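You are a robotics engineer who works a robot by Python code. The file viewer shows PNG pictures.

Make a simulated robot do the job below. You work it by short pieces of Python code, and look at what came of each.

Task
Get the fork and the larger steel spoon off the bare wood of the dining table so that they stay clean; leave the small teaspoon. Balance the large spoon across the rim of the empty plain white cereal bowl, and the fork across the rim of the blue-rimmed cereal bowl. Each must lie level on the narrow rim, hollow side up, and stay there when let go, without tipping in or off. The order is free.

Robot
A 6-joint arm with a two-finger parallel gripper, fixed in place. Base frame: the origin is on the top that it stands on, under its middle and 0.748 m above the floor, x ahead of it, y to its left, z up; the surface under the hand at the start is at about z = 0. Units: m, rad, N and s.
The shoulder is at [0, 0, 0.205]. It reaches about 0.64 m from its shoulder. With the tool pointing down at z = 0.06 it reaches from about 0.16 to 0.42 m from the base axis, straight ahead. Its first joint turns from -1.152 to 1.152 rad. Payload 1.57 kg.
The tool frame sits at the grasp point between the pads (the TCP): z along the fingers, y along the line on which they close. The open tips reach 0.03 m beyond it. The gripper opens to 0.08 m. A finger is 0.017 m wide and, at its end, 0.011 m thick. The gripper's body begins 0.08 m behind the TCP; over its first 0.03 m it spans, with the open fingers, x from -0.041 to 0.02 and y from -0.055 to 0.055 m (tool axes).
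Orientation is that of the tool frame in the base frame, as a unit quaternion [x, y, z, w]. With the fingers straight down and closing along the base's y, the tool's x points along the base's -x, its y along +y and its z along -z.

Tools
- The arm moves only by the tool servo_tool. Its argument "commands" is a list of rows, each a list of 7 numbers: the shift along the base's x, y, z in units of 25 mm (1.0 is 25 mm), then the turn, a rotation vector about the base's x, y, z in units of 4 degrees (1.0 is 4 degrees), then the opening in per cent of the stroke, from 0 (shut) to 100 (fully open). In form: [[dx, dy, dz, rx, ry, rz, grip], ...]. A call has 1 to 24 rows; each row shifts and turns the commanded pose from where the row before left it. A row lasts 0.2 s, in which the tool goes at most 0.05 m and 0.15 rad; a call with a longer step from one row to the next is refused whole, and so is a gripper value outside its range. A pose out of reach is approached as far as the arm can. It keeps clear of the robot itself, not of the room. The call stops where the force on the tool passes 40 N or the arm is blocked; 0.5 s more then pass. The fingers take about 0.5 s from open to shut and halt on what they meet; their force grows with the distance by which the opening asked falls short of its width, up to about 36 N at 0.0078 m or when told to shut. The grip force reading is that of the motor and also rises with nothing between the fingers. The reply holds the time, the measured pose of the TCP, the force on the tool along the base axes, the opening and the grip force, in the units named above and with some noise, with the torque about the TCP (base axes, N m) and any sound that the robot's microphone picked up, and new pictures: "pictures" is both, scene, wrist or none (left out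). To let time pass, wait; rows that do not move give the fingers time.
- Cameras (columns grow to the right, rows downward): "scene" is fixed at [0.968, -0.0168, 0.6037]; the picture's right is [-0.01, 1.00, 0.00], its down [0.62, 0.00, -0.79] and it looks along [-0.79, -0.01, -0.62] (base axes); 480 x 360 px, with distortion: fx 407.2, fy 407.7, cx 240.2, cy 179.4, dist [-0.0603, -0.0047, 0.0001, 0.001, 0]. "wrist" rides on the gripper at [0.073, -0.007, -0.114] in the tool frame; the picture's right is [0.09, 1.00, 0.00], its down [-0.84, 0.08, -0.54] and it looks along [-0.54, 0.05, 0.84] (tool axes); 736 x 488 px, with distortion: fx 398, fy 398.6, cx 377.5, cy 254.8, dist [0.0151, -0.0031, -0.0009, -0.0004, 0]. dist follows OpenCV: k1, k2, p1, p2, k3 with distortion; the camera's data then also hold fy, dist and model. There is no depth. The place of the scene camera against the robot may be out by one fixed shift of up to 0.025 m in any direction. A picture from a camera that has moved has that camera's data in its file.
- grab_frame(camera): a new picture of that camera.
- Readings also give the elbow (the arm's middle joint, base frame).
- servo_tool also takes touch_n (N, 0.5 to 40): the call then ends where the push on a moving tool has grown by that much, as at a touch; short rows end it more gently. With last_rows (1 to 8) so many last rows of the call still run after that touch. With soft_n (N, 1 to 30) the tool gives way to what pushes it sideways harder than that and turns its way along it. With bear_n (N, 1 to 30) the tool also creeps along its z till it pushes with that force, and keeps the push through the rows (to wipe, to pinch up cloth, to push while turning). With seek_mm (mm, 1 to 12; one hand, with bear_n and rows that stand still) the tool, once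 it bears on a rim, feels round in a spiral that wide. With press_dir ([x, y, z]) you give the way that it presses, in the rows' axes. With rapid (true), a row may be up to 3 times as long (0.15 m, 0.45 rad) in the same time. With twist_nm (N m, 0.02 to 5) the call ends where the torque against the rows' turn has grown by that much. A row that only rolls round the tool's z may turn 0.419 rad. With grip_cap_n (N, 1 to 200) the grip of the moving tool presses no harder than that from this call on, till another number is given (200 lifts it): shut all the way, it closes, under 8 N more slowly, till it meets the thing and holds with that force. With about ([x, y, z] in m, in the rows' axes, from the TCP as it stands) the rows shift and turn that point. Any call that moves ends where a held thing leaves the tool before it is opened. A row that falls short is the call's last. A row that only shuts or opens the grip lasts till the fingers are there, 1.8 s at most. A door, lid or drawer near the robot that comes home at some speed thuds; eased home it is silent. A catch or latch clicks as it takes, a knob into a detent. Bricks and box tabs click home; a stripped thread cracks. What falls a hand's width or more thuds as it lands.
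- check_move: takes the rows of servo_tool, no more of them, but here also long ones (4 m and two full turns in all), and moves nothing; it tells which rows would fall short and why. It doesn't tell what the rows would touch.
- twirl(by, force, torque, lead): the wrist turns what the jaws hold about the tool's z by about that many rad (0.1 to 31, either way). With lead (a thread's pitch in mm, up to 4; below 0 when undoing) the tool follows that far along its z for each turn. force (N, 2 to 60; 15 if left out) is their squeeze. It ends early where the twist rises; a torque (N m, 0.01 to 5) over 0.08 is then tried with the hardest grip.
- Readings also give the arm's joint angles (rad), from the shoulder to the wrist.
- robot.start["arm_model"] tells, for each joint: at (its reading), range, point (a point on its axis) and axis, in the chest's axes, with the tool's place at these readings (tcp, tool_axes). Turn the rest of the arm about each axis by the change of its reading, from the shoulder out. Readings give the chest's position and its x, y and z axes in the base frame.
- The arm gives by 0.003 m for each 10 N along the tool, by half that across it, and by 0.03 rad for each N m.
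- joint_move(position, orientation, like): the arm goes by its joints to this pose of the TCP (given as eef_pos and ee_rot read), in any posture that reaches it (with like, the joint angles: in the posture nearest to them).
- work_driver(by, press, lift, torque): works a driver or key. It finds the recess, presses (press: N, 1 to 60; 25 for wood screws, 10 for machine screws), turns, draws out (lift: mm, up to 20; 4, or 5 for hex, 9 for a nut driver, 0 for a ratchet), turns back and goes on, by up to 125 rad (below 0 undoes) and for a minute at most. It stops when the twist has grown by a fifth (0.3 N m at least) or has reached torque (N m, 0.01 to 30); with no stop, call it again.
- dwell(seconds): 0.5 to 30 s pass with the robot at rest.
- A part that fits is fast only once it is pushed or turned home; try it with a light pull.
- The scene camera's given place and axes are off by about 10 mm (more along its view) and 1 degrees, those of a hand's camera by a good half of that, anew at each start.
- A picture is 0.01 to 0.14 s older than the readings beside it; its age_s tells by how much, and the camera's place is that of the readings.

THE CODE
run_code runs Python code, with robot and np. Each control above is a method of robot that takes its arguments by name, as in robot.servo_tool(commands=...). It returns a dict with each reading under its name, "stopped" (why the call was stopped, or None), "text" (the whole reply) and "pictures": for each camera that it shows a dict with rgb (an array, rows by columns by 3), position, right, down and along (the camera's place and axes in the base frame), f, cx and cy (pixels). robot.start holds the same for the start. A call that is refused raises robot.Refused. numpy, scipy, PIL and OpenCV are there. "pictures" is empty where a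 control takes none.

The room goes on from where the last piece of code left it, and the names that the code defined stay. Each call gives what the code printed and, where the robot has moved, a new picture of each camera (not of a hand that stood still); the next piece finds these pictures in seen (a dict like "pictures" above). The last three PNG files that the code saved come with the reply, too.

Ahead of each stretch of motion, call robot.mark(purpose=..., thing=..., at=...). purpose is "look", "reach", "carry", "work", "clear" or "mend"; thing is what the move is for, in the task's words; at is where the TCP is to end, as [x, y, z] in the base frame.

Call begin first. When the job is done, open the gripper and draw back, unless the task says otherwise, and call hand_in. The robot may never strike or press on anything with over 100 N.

Request:
begin()

```text
The code runs in /workdir/runs/start0.
time_s: 0.0
eef_pos: [0.2557, 0.1146, 0.2181]
ee_rot: [0.0, 1.0, -0.001, -0.001]
contact_force: [-0.2, 0.3, -0.5]
torque: [-0.01, 0.01, 0.0]
opening: 0.0801
grip_force: 0.0
joint angles: [-0.564, 0.271, 0.0, 1.342, 0.0, 1.529, 0.564]
elbow: [0.0687, 0.0452, 0.4177]
chest position: [0.0001, 0.0004, 0.2049]
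chest axes: [[1.0, 0.0, 0.0], [0.0, 1.0, 0.0], [0.0, 0.0, 1.0]]
at 0 s; pictures: scene, wrist
```

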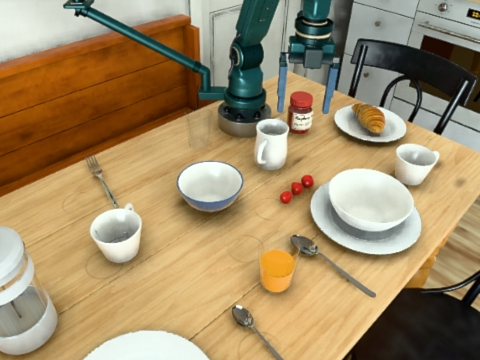

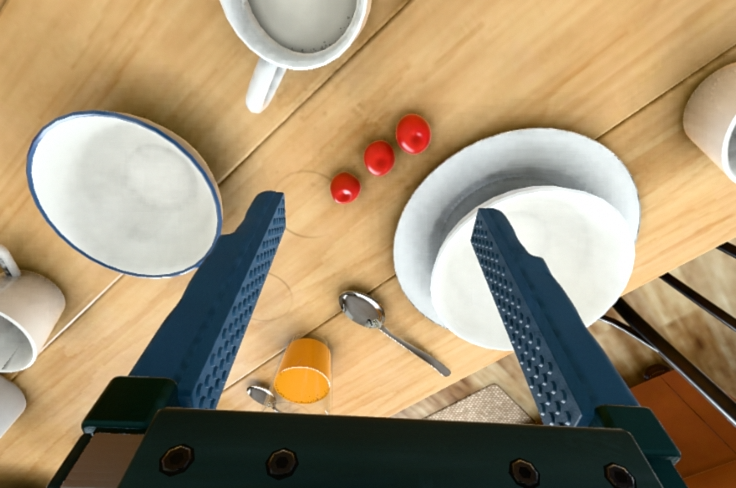

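```python
import cv2, json
from PIL import Image
s=robot.start
for k,v in s.items():
    if k not in('pictures',): print(k, v)
for c,p in s['pictures'].items():
    print(c,{k:(v if k!='rgb' else v.shape) for k,v in p.items()})
def save(p,name,box=None,sc=3):
    im=p['rgb'] if isinstance(p,dict) else p
    if box: im=im[box[1]:box[3],box[0]:box[2]]
    im=cv2.resize(np.asarray(im).astype(np.uint8),None,fx=sc,fy=sc,interpolation=cv2.INTER_CUBIC)
    Image.fromarray(im).save(name)
S0=s['pictures']['scene'];W0=s['pictures']['wrist']
save(S0,'s0.png',sc=3); save(W0,'w0.png',sc=2)
```

```text
stopped None
text time_s: 0.0
eef_pos: [0.2557, 0.1146, 0.2181]
ee_rot: [0.0, 1.0, -0.001, -0.001]
contact_force: [-0.2, 0.3, -0.5]
torque: [-0.01, 0.01, 0.0]
opening: 0.0801
grip_force: 0.0
joint angles: [-0.564, 0.271, 0.0, 1.342, 0.0, 1.529, 0.564]
elbow: [0.0687, 0.0452, 0.4177]
chest position: [0.0001, 0.0004, 0.2049]
chest axes: [[1.0, 0.0, 0.0], [0.0, 1.0, 0.0], [0.0, 0.0, 1.0]]
time_s 0.0
eef_pos [0.2557, 0.1146, 0.2181]
ee_rot [0.0, 1.0, -0.001, -0.001]
contact_force [-0.2, 0.3, -0.5]
torque [-0.01, 0.01, 0.0]
opening 0.0801
grip_force 0.0
joint angles [-0.564, 0.271, 0.0, 1.342, 0.0, 1.529, 0.564]
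elbow [0.0687, 0.0452, 0.4177]
chest position [0.0001, 0.0004, 0.2049]
chest axes [[1.0, 0.0, 0.0], [0.0, 1.0, 0.0], [0.0, 0.0, 1.0]]
arm_model {'at': [-0.56409, 0.27018, 0.0, 1.34233, -0.00017, 1.52873, 0.56409], 'range': [[-1.11701, 1.11701], [-1.46608, 2.05949], [0.0, 0.0], [0.03491, 2.56563], [-2.86234, 2.86234], [-2.00713, 2.00713], [-3.00197, 3.00197]], 'point': [[0.0, 0.0, -0.105], [0.0, 0.0, 0.0], [0.0153, 0.0097, 0.0656], [0.0703, 0.0445, 0.2123], [0.1233, 0.078, 0.2332], [0.2558, 0.114, 0.2277], [0.2558, 0.114, 0.1687]], 'axis': [[0.0, 0.0, -1.0], [-0.5347, 0.845, 0.0], [0.0, 0.0, 0.0], [-0.5347, 0.845, 0.0], [0.8443, 0.5343, -0.0417], [-0.5347, 0.845, -0.0002], [0.0003, 0.0, -1.0]], 'slides': [False, False, False, False, False, False, False], 'tcp': [0.2559, 0.114, 0.0137], 'tool_axes': [[-1.0, -0.0001, -0.0003], [-0.0001, 1.0, 0.0], [0.0003, 0.0, -1.0]]}
scene {'position': array([ 0.968 , -0.0168,  0.6037]), 'right': array([-0.0066,  1.    ,  0.    ]), 'down': array([ 0.6151,  0.0041, -0.7884]), 'along': array([-0.7884, -0.0052, -0.6151]), 'f': 407.2, 'cx': 240.2, 'cy': 179.4, 'fy': 407.7, 'dist': array([-0.0603, -0.0047,  0.0001,  0.001 ,  0.    ]), 'model': 'radial', 'age_s': 0.103, 'rgb': (360, 480, 3)}
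wrist {'position': array([0.1822, 0.1081, 0.3321]), 'right': array([-0.0926,  0.9957,  0.0014]), 'down': array([0.8362, 0.0769, 0.5431]), 'along': array([ 0.5406,  0.0514, -0.8397]), 'f': 398.0, 'cx': 377.5, 'cy': 254.8, 'fy': 398.6, 'dist': array([ 0.0151, -0.0031, -0.0009, -0.0004,  0.    ]), 'model': 'radial', 'age_s': 0.106, 'rgb': (488, 736, 3)}
at 0 s; pictures: s0.png, w0.png
```

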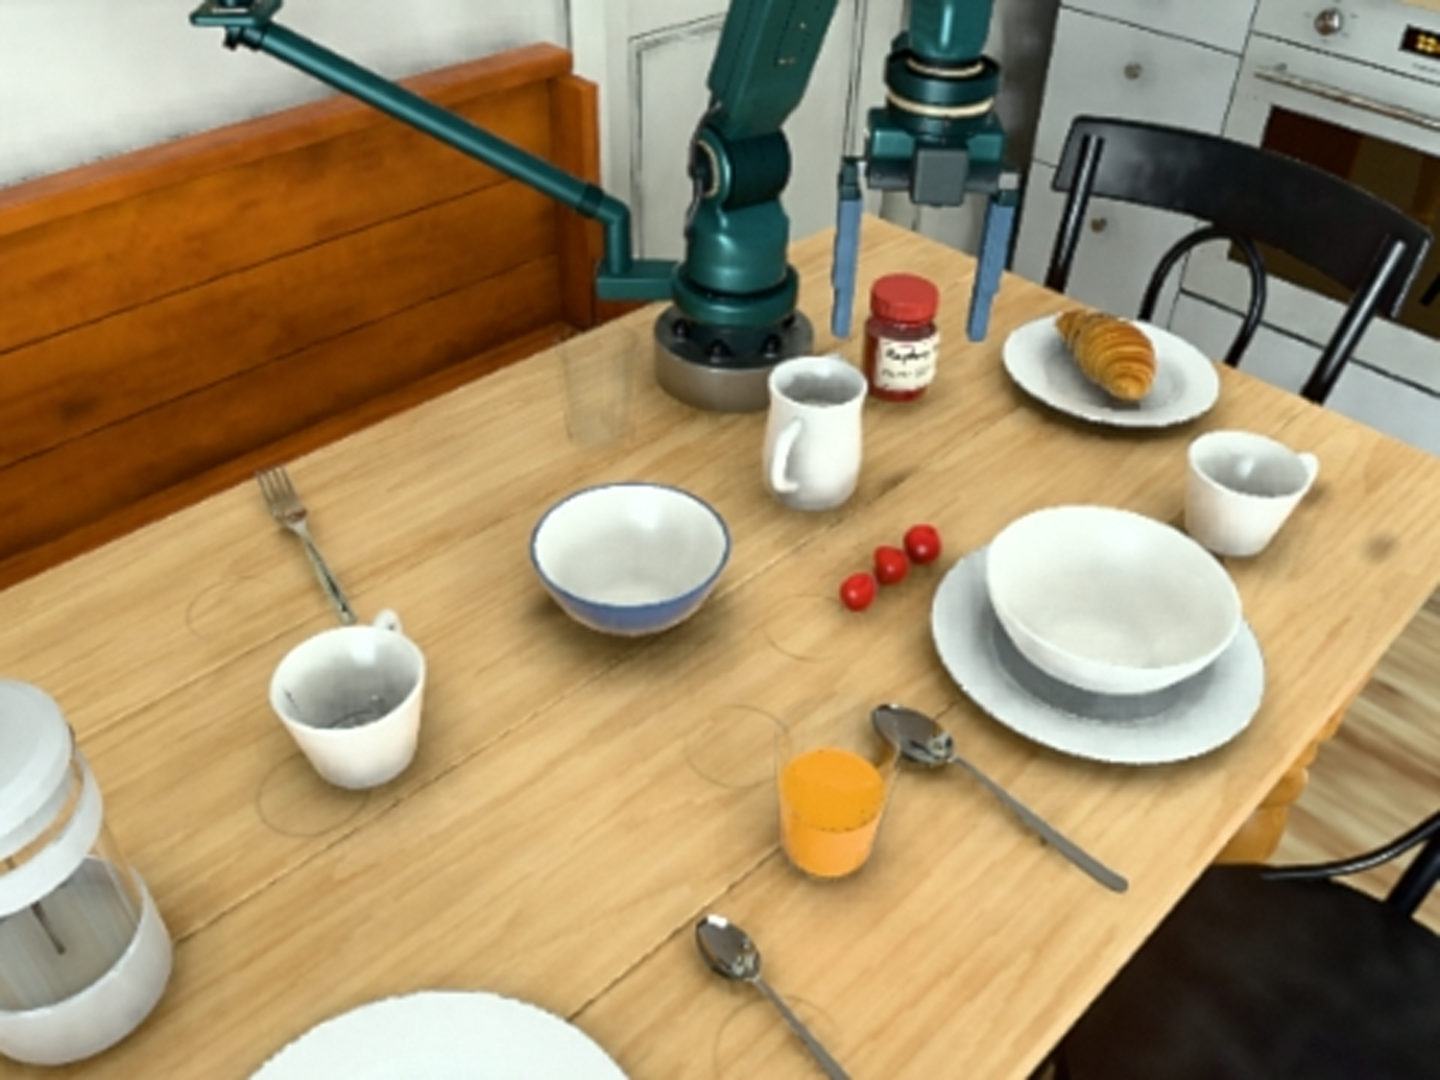

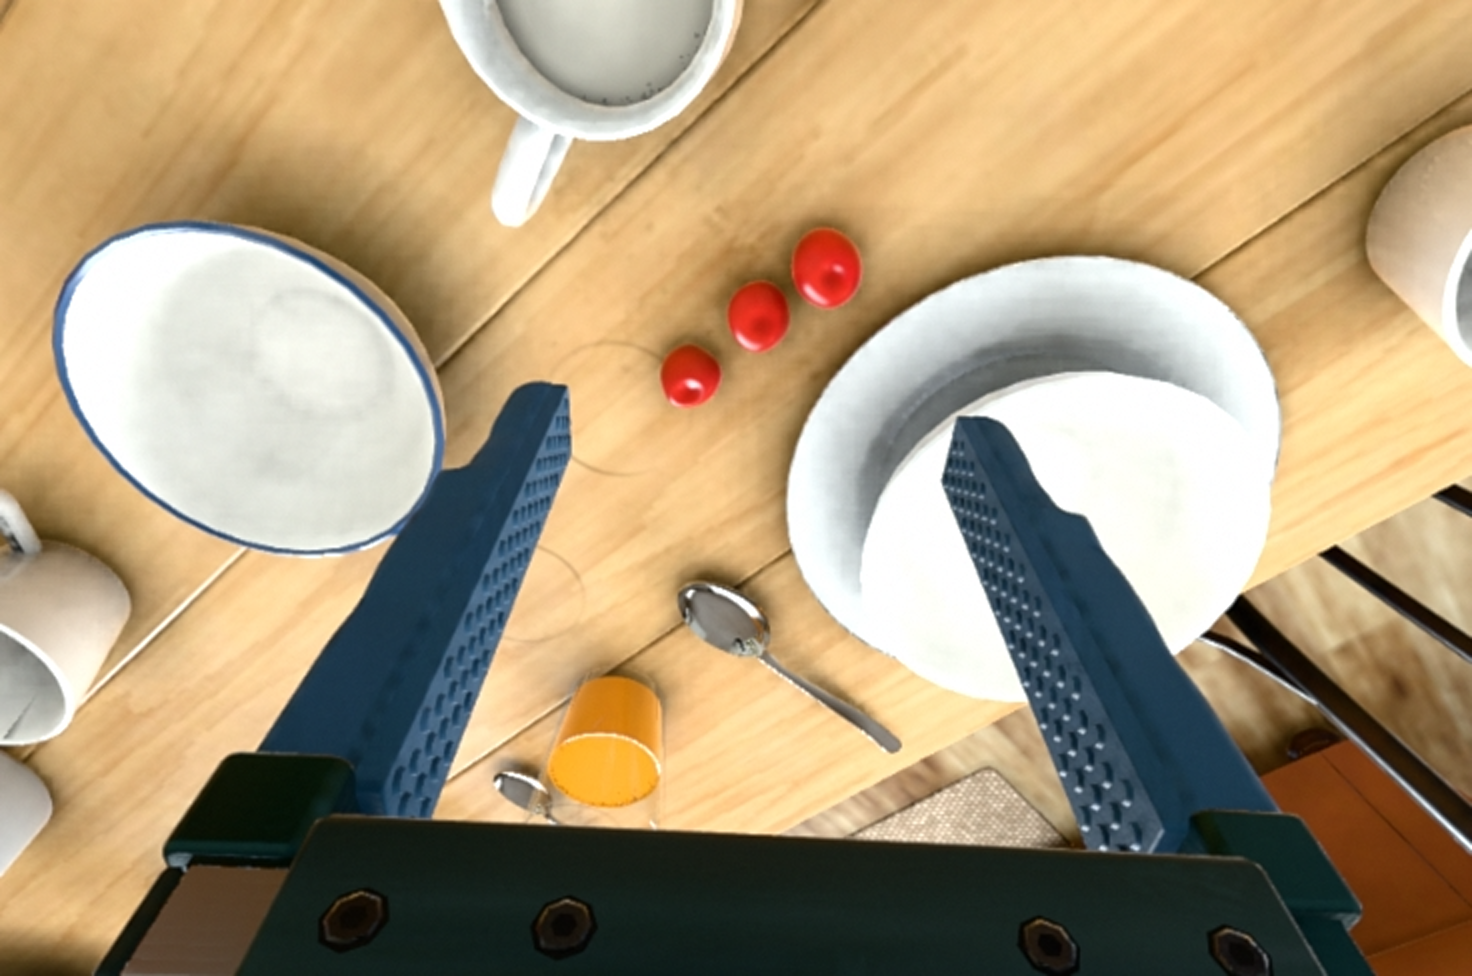

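```python
from scipy.spatial.transform import Rotation as Rot
from scipy.optimize import least_squares
np.set_printoptions(precision=4,suppress=True)
def KK(p): return np.array([[p['f'],0,p['cx']],[0,p['fy'],p['cy']],[0,0,1.]])
def RR(p):
    R=np.array([p['right'],p['down'],p['along']],float).T
    u,_,vt=np.linalg.svd(R); return u@vt
def ray(p,uv):
    uv=np.array(uv,float).reshape(-1,1,2)
    n=cv2.undistortPoints(uv,KK(p),np.array(p['dist'],float)).reshape(-1,2)
    d=np.c_[n,np.ones(len(n))]@RR(p).T
    return d/np.linalg.norm(d,axis=1)[:,None]
def onz(p,uv,z=0):
    d=ray(p,uv);o=np.array(p['position'])
    return np.squeeze(o+d*((z-o[2])/d[:,2])[:,None])
def proj(p,P):
    P=np.array(P,float).reshape(-1,3)
    c=(P-np.array(p['position']))@RR(p)
    uv,_=cv2.projectPoints(c,np.zeros(3),np.zeros(3),KK(p),np.array(p['dist'],float))
    return np.squeeze(uv.reshape(-1,2))
def tri(obs):
    A=np.zeros((3,3));b=np.zeros(3)
    for p,uv in obs:
        d=ray(p,uv)[0];M=np.eye(3)-np.outer(d,d);A+=M;b+=M@np.array(p['position'])
    X=np.linalg.solve(A,b)
    return X,[np.round(proj(p,X)-uv,1) for p,uv in obs]
def fs(u,v): return ((u+.5)/3-.5,(v+.5)/3-.5)
def fw(u,v): return ((u+.5)/2-.5,(v+.5)/2-.5)
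for n,a,b in [('t1',(857,591),(690,376)),('t2',(890,565),(758,316)),('t3',(922,544),(826,267)),('sp tail',(1124,887),(898,748)),('sp tip',(874,709),(683,588)),('tsp tip',(703,918),(495,777))]:
    print(n,tri([(S0,fs(*a)),(W0,fw(*b))]), onz(S0,fs(*a),0.008),onz(W0,fw(*b),0.008))
print('fork',onz(S0,[fs(270,470),fs(298,525),fs(350,622)],0.005))
fr=[robot.grab_frame(camera='scene') for i in range(8)]
print(fr[0].keys())
def avg(cam,n=8):
    fr=[robot.grab_frame(camera=cam)['pictures'][cam] for i in range(n)]
    p=dict(fr[-1]);p['rgb']=np.mean([f['rgb'].astype(float) for f in fr],0)
    for k in('position','right','down','along'): p[k]=np.mean([f[k] for f in fr],0)
    return p
S0=avg('scene');W0=avg('wrist')
save(S0,'a.png',(70,140,170,270),8);save(S0,'b.png',(250,160,430,310),7);save(W0,'c.png',(320,270,480,400),8)
```

```text
t1 (array([0.308 , 0.0848, 0.0418]), [array([4.7, 0.4]), array([-12.5,  -2.7])]) [0.2671 0.0804 0.008 ] [0.3241 0.093  0.008 ]
t2 (array([0.2808, 0.1098, 0.0443]), [array([4.1, 0.1]), array([-11.8,  -2.7])]) [0.236  0.1085 0.008 ] [0.2946 0.1201 0.008 ]
t3 (array([0.2599, 0.1336, 0.048 ]), [array([ 3.3, -0.2]), array([-10.1,  -2.3])]) [0.2096 0.1365 0.008 ] [0.2719 0.1455 0.008 ]
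sp tail (array([0.539 , 0.2189, 0.0173]), [array([ 3.5, -0.8]), array([-5.1, -1.8])]) [0.5337 0.2159 0.008 ] [0.5522 0.2289 0.008 ]
sp tip (array([0.4178, 0.0868, 0.0364]), [array([4.9, 0.2]), array([-9.9, -2. ])]) [0.3896 0.0821 0.008 ] [0.442 0.095 0.008]
tsp tip (array([ 0.5731, -0.018 ,  0.0293]), [array([7.1, 1.7]), array([-10.8,  -0.5])]) [ 0.555  -0.0302  0.008 ] [ 0.6005 -0.0138  0.008 ]
fork [[ 0.1057 -0.4146  0.005 ]
 [ 0.1841 -0.3676  0.005 ]
 [ 0.3016 -0.2954  0.005 ]]
dict_keys(['stopped', 'text', 'taken', 'pictures'])
at 0 s; pictures: a.png, b.png, c.png
```

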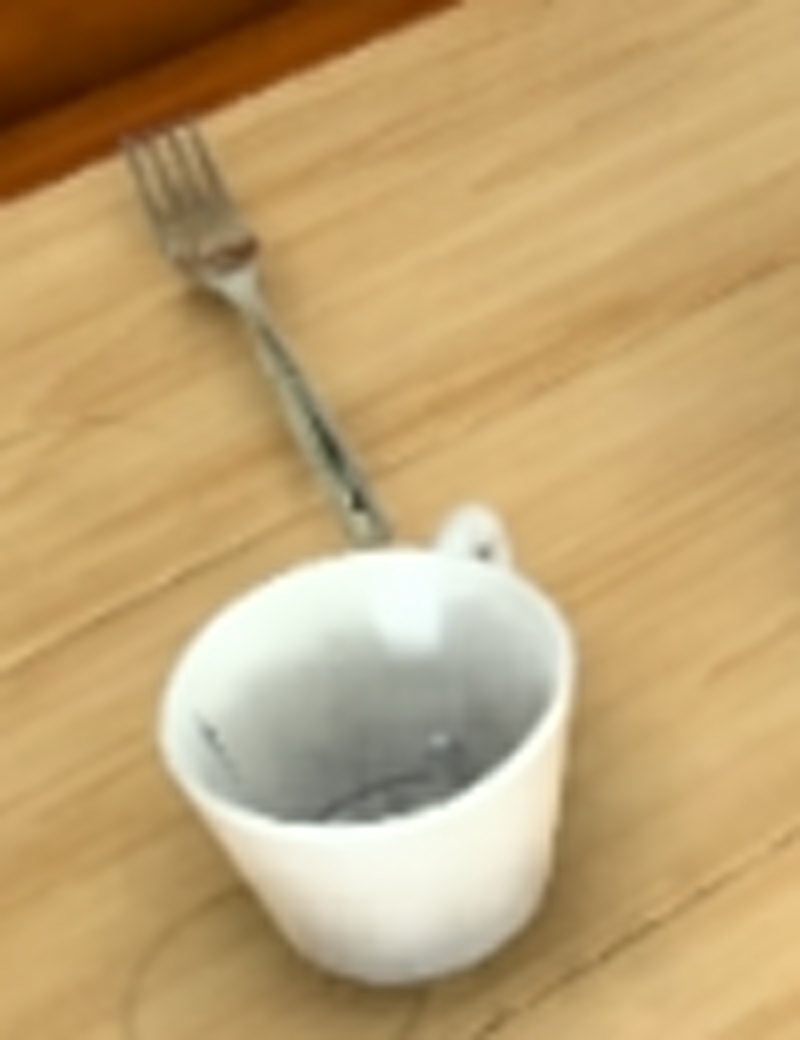

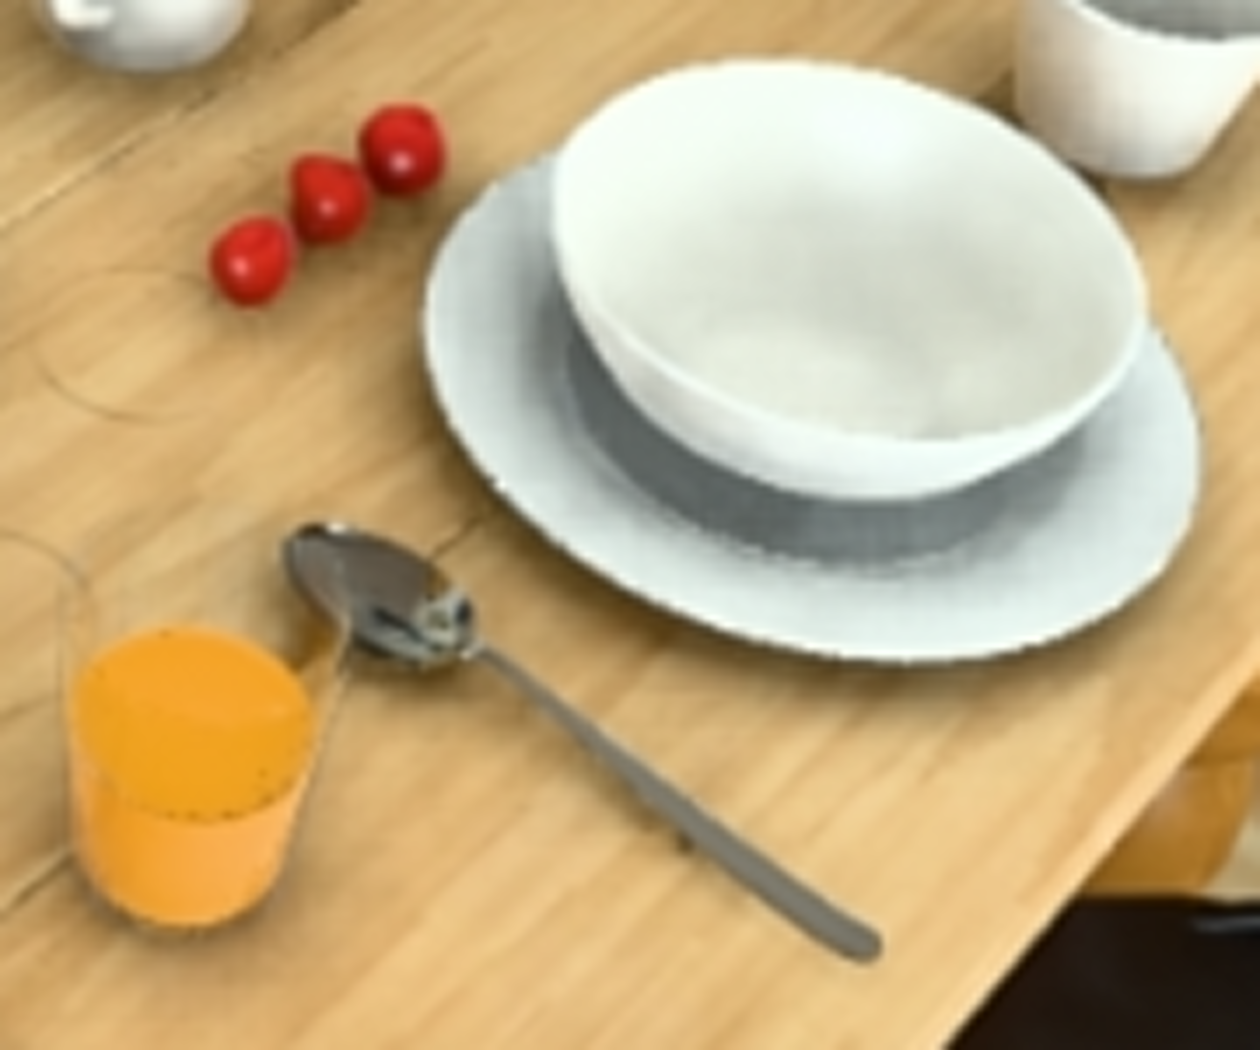

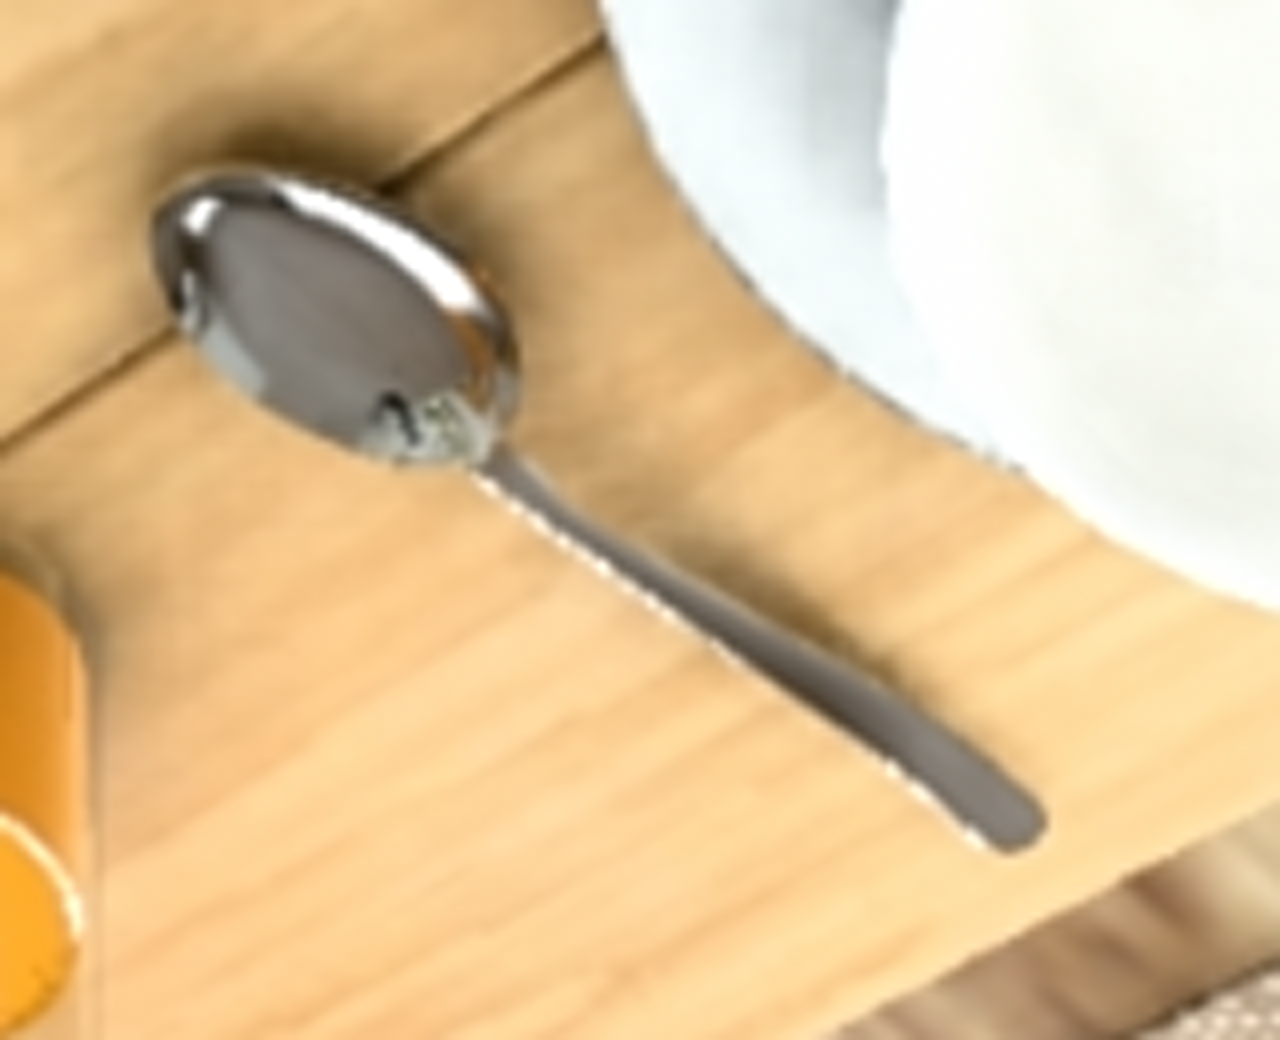

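```python
def draw(p,name,pts=(),box=None,sc=3,lines=()):
    im=np.clip(p['rgb'],0,255).astype(np.uint8)
    if box is None: box=(0,0,im.shape[1],im.shape[0])
    im=np.ascontiguousarray(im[box[1]:box[3],box[0]:box[2]])
    im=cv2.resize(im,None,fx=sc,fy=sc,interpolation=cv2.INTER_CUBIC)
    f=lambda uv:(int(round((uv[0]-box[0]+.5)*sc-.5)),int(round((uv[1]-box[1]+.5)*sc-.5)))
    for P in pts: cv2.circle(im,f(proj(p,P)),3,(255,0,255),-1)
    for L in lines:
        uv=proj(p,L)
        for a,b in zip(uv[:-1],uv[1:]): cv2.line(im,f(a),f(b),(0,255,0),1)
    Image.fromarray(im).save(name)
def circ(c,r,n=90):
    t=np.linspace(0,2*np.pi,n); return np.c_[c[0]+r*np.cos(t),c[1]+r*np.sin(t),np.full(n,c[2])]
P0=np.array(s['eef_pos']);R0=Rot.from_quat(s['ee_rot']).as_matrix()
tips=[P0+R0@np.array([a*0.0085,b*y,0.03]) for a in(-1,1) for b in(-1,1) for y in(0.04,0.051)]
draw(S0,'a.png',tips,(200,0,360,150),8,[circ((0,0,0),0.06),np.array([[0,0,0],[0,0,.205]]),np.array([P0,P0+[0,0,.2]])])
draw(W0,'b.png',tips,(200,160,560,300),4)
def rect(p,x0,x1,y0,y1,z=0,res=0.0005):
    X,Y=np.meshgrid(np.arange(x0,x1,res),np.arange(y0,y1,res),indexing='ij')
    uv=proj(p,np.c_[X.ravel(),Y.ravel(),np.full(X.size,z)]).reshape(*X.shape,2).astype(np.float32)
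    return cv2.remap(np.asarray(p['rgb']).astype(np.float32),uv[...,0],uv[...,1],cv2.INTER_CUBIC).clip(0,255).astype(np.uint8)
Image.fromarray(np.hstack([rect(S0,0.1,0.7,-.25,.45,res=.0008),rect(W0,0.1,0.7,-.25,.45,res=.0008)])).save('c.png')
```

```text
at 0 s; pictures: a.png, b.png, c.png
```

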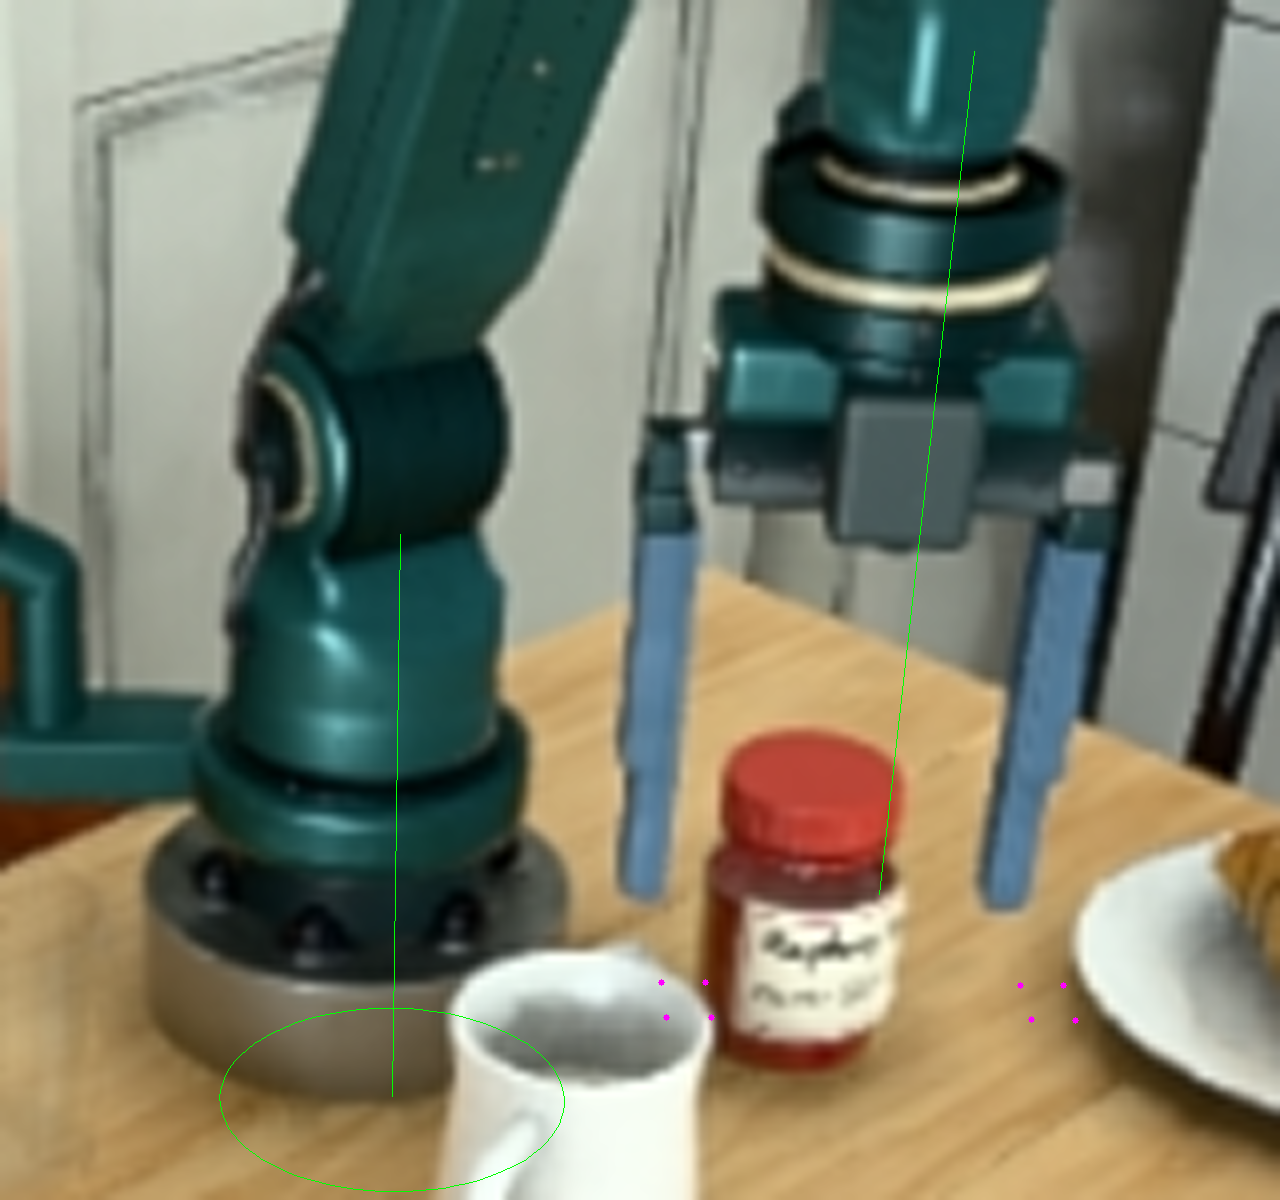

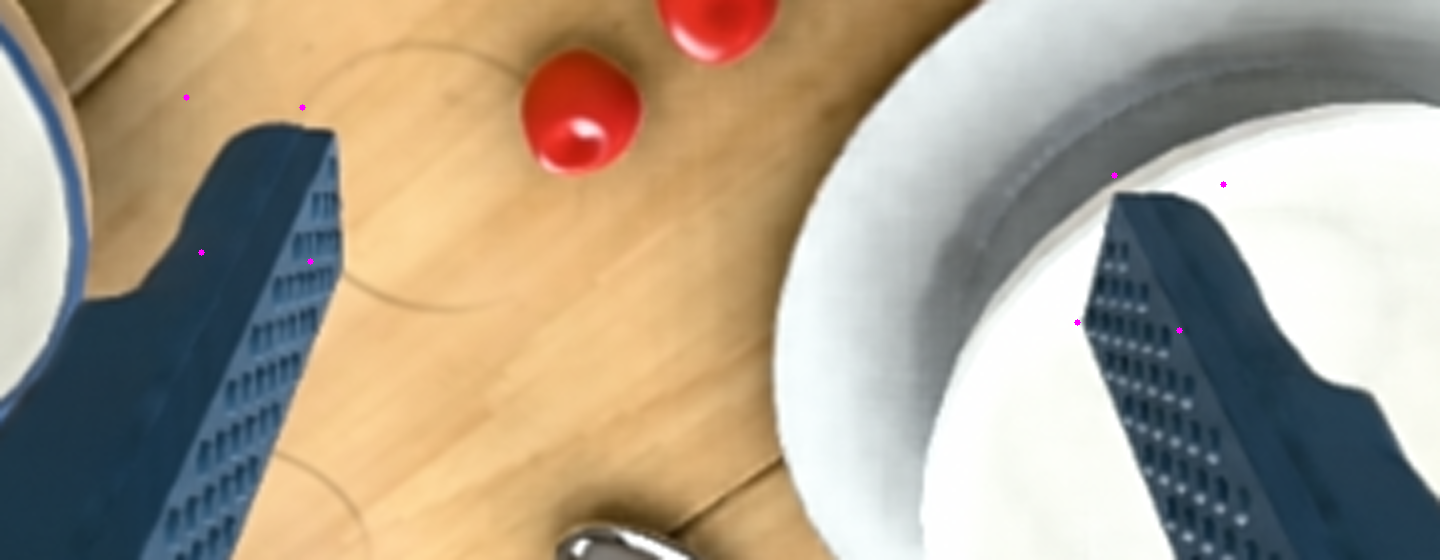

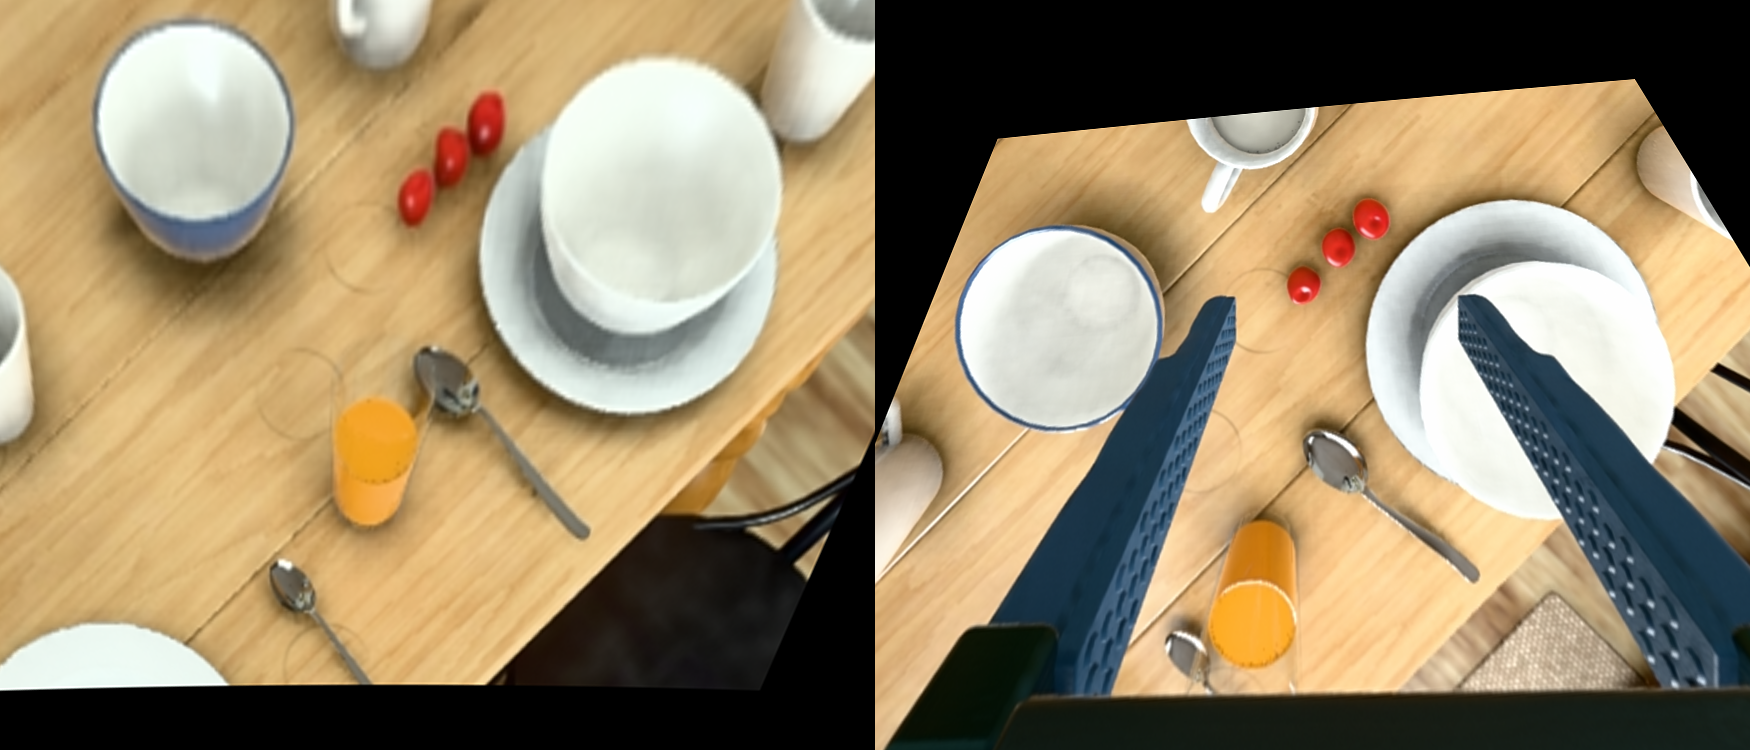

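```python
def enh(p,name,box,sc,lo=None,hi=None,gam=1):
    im=np.asarray(p['rgb'],float)[box[1]:box[3],box[0]:box[2]]
    if lo is None: lo,hi=np.percentile(im,1,axis=(0,1)),np.percentile(im,99.5,axis=(0,1))
    im=(np.clip((im-lo)/(hi-lo),0,1)**gam*255).astype(np.float32)
    im=cv2.resize(im,None,fx=sc,fy=sc,interpolation=cv2.INTER_CUBIC).clip(0,255).astype(np.uint8)
    Image.fromarray(im).save(name)
S0=avg('scene',16);W0=avg('wrist',16)
enh(S0,'a.png',(215,185,335,305),10,90,240)
enh(W0,'b.png',(380,110,660,370),5,170,255,1.5)
enh(W0,'c.png',(200,150,400,430),4,60,255,1.5)
```

```text
at 0 s; pictures: a.png, b.png, c.png
```

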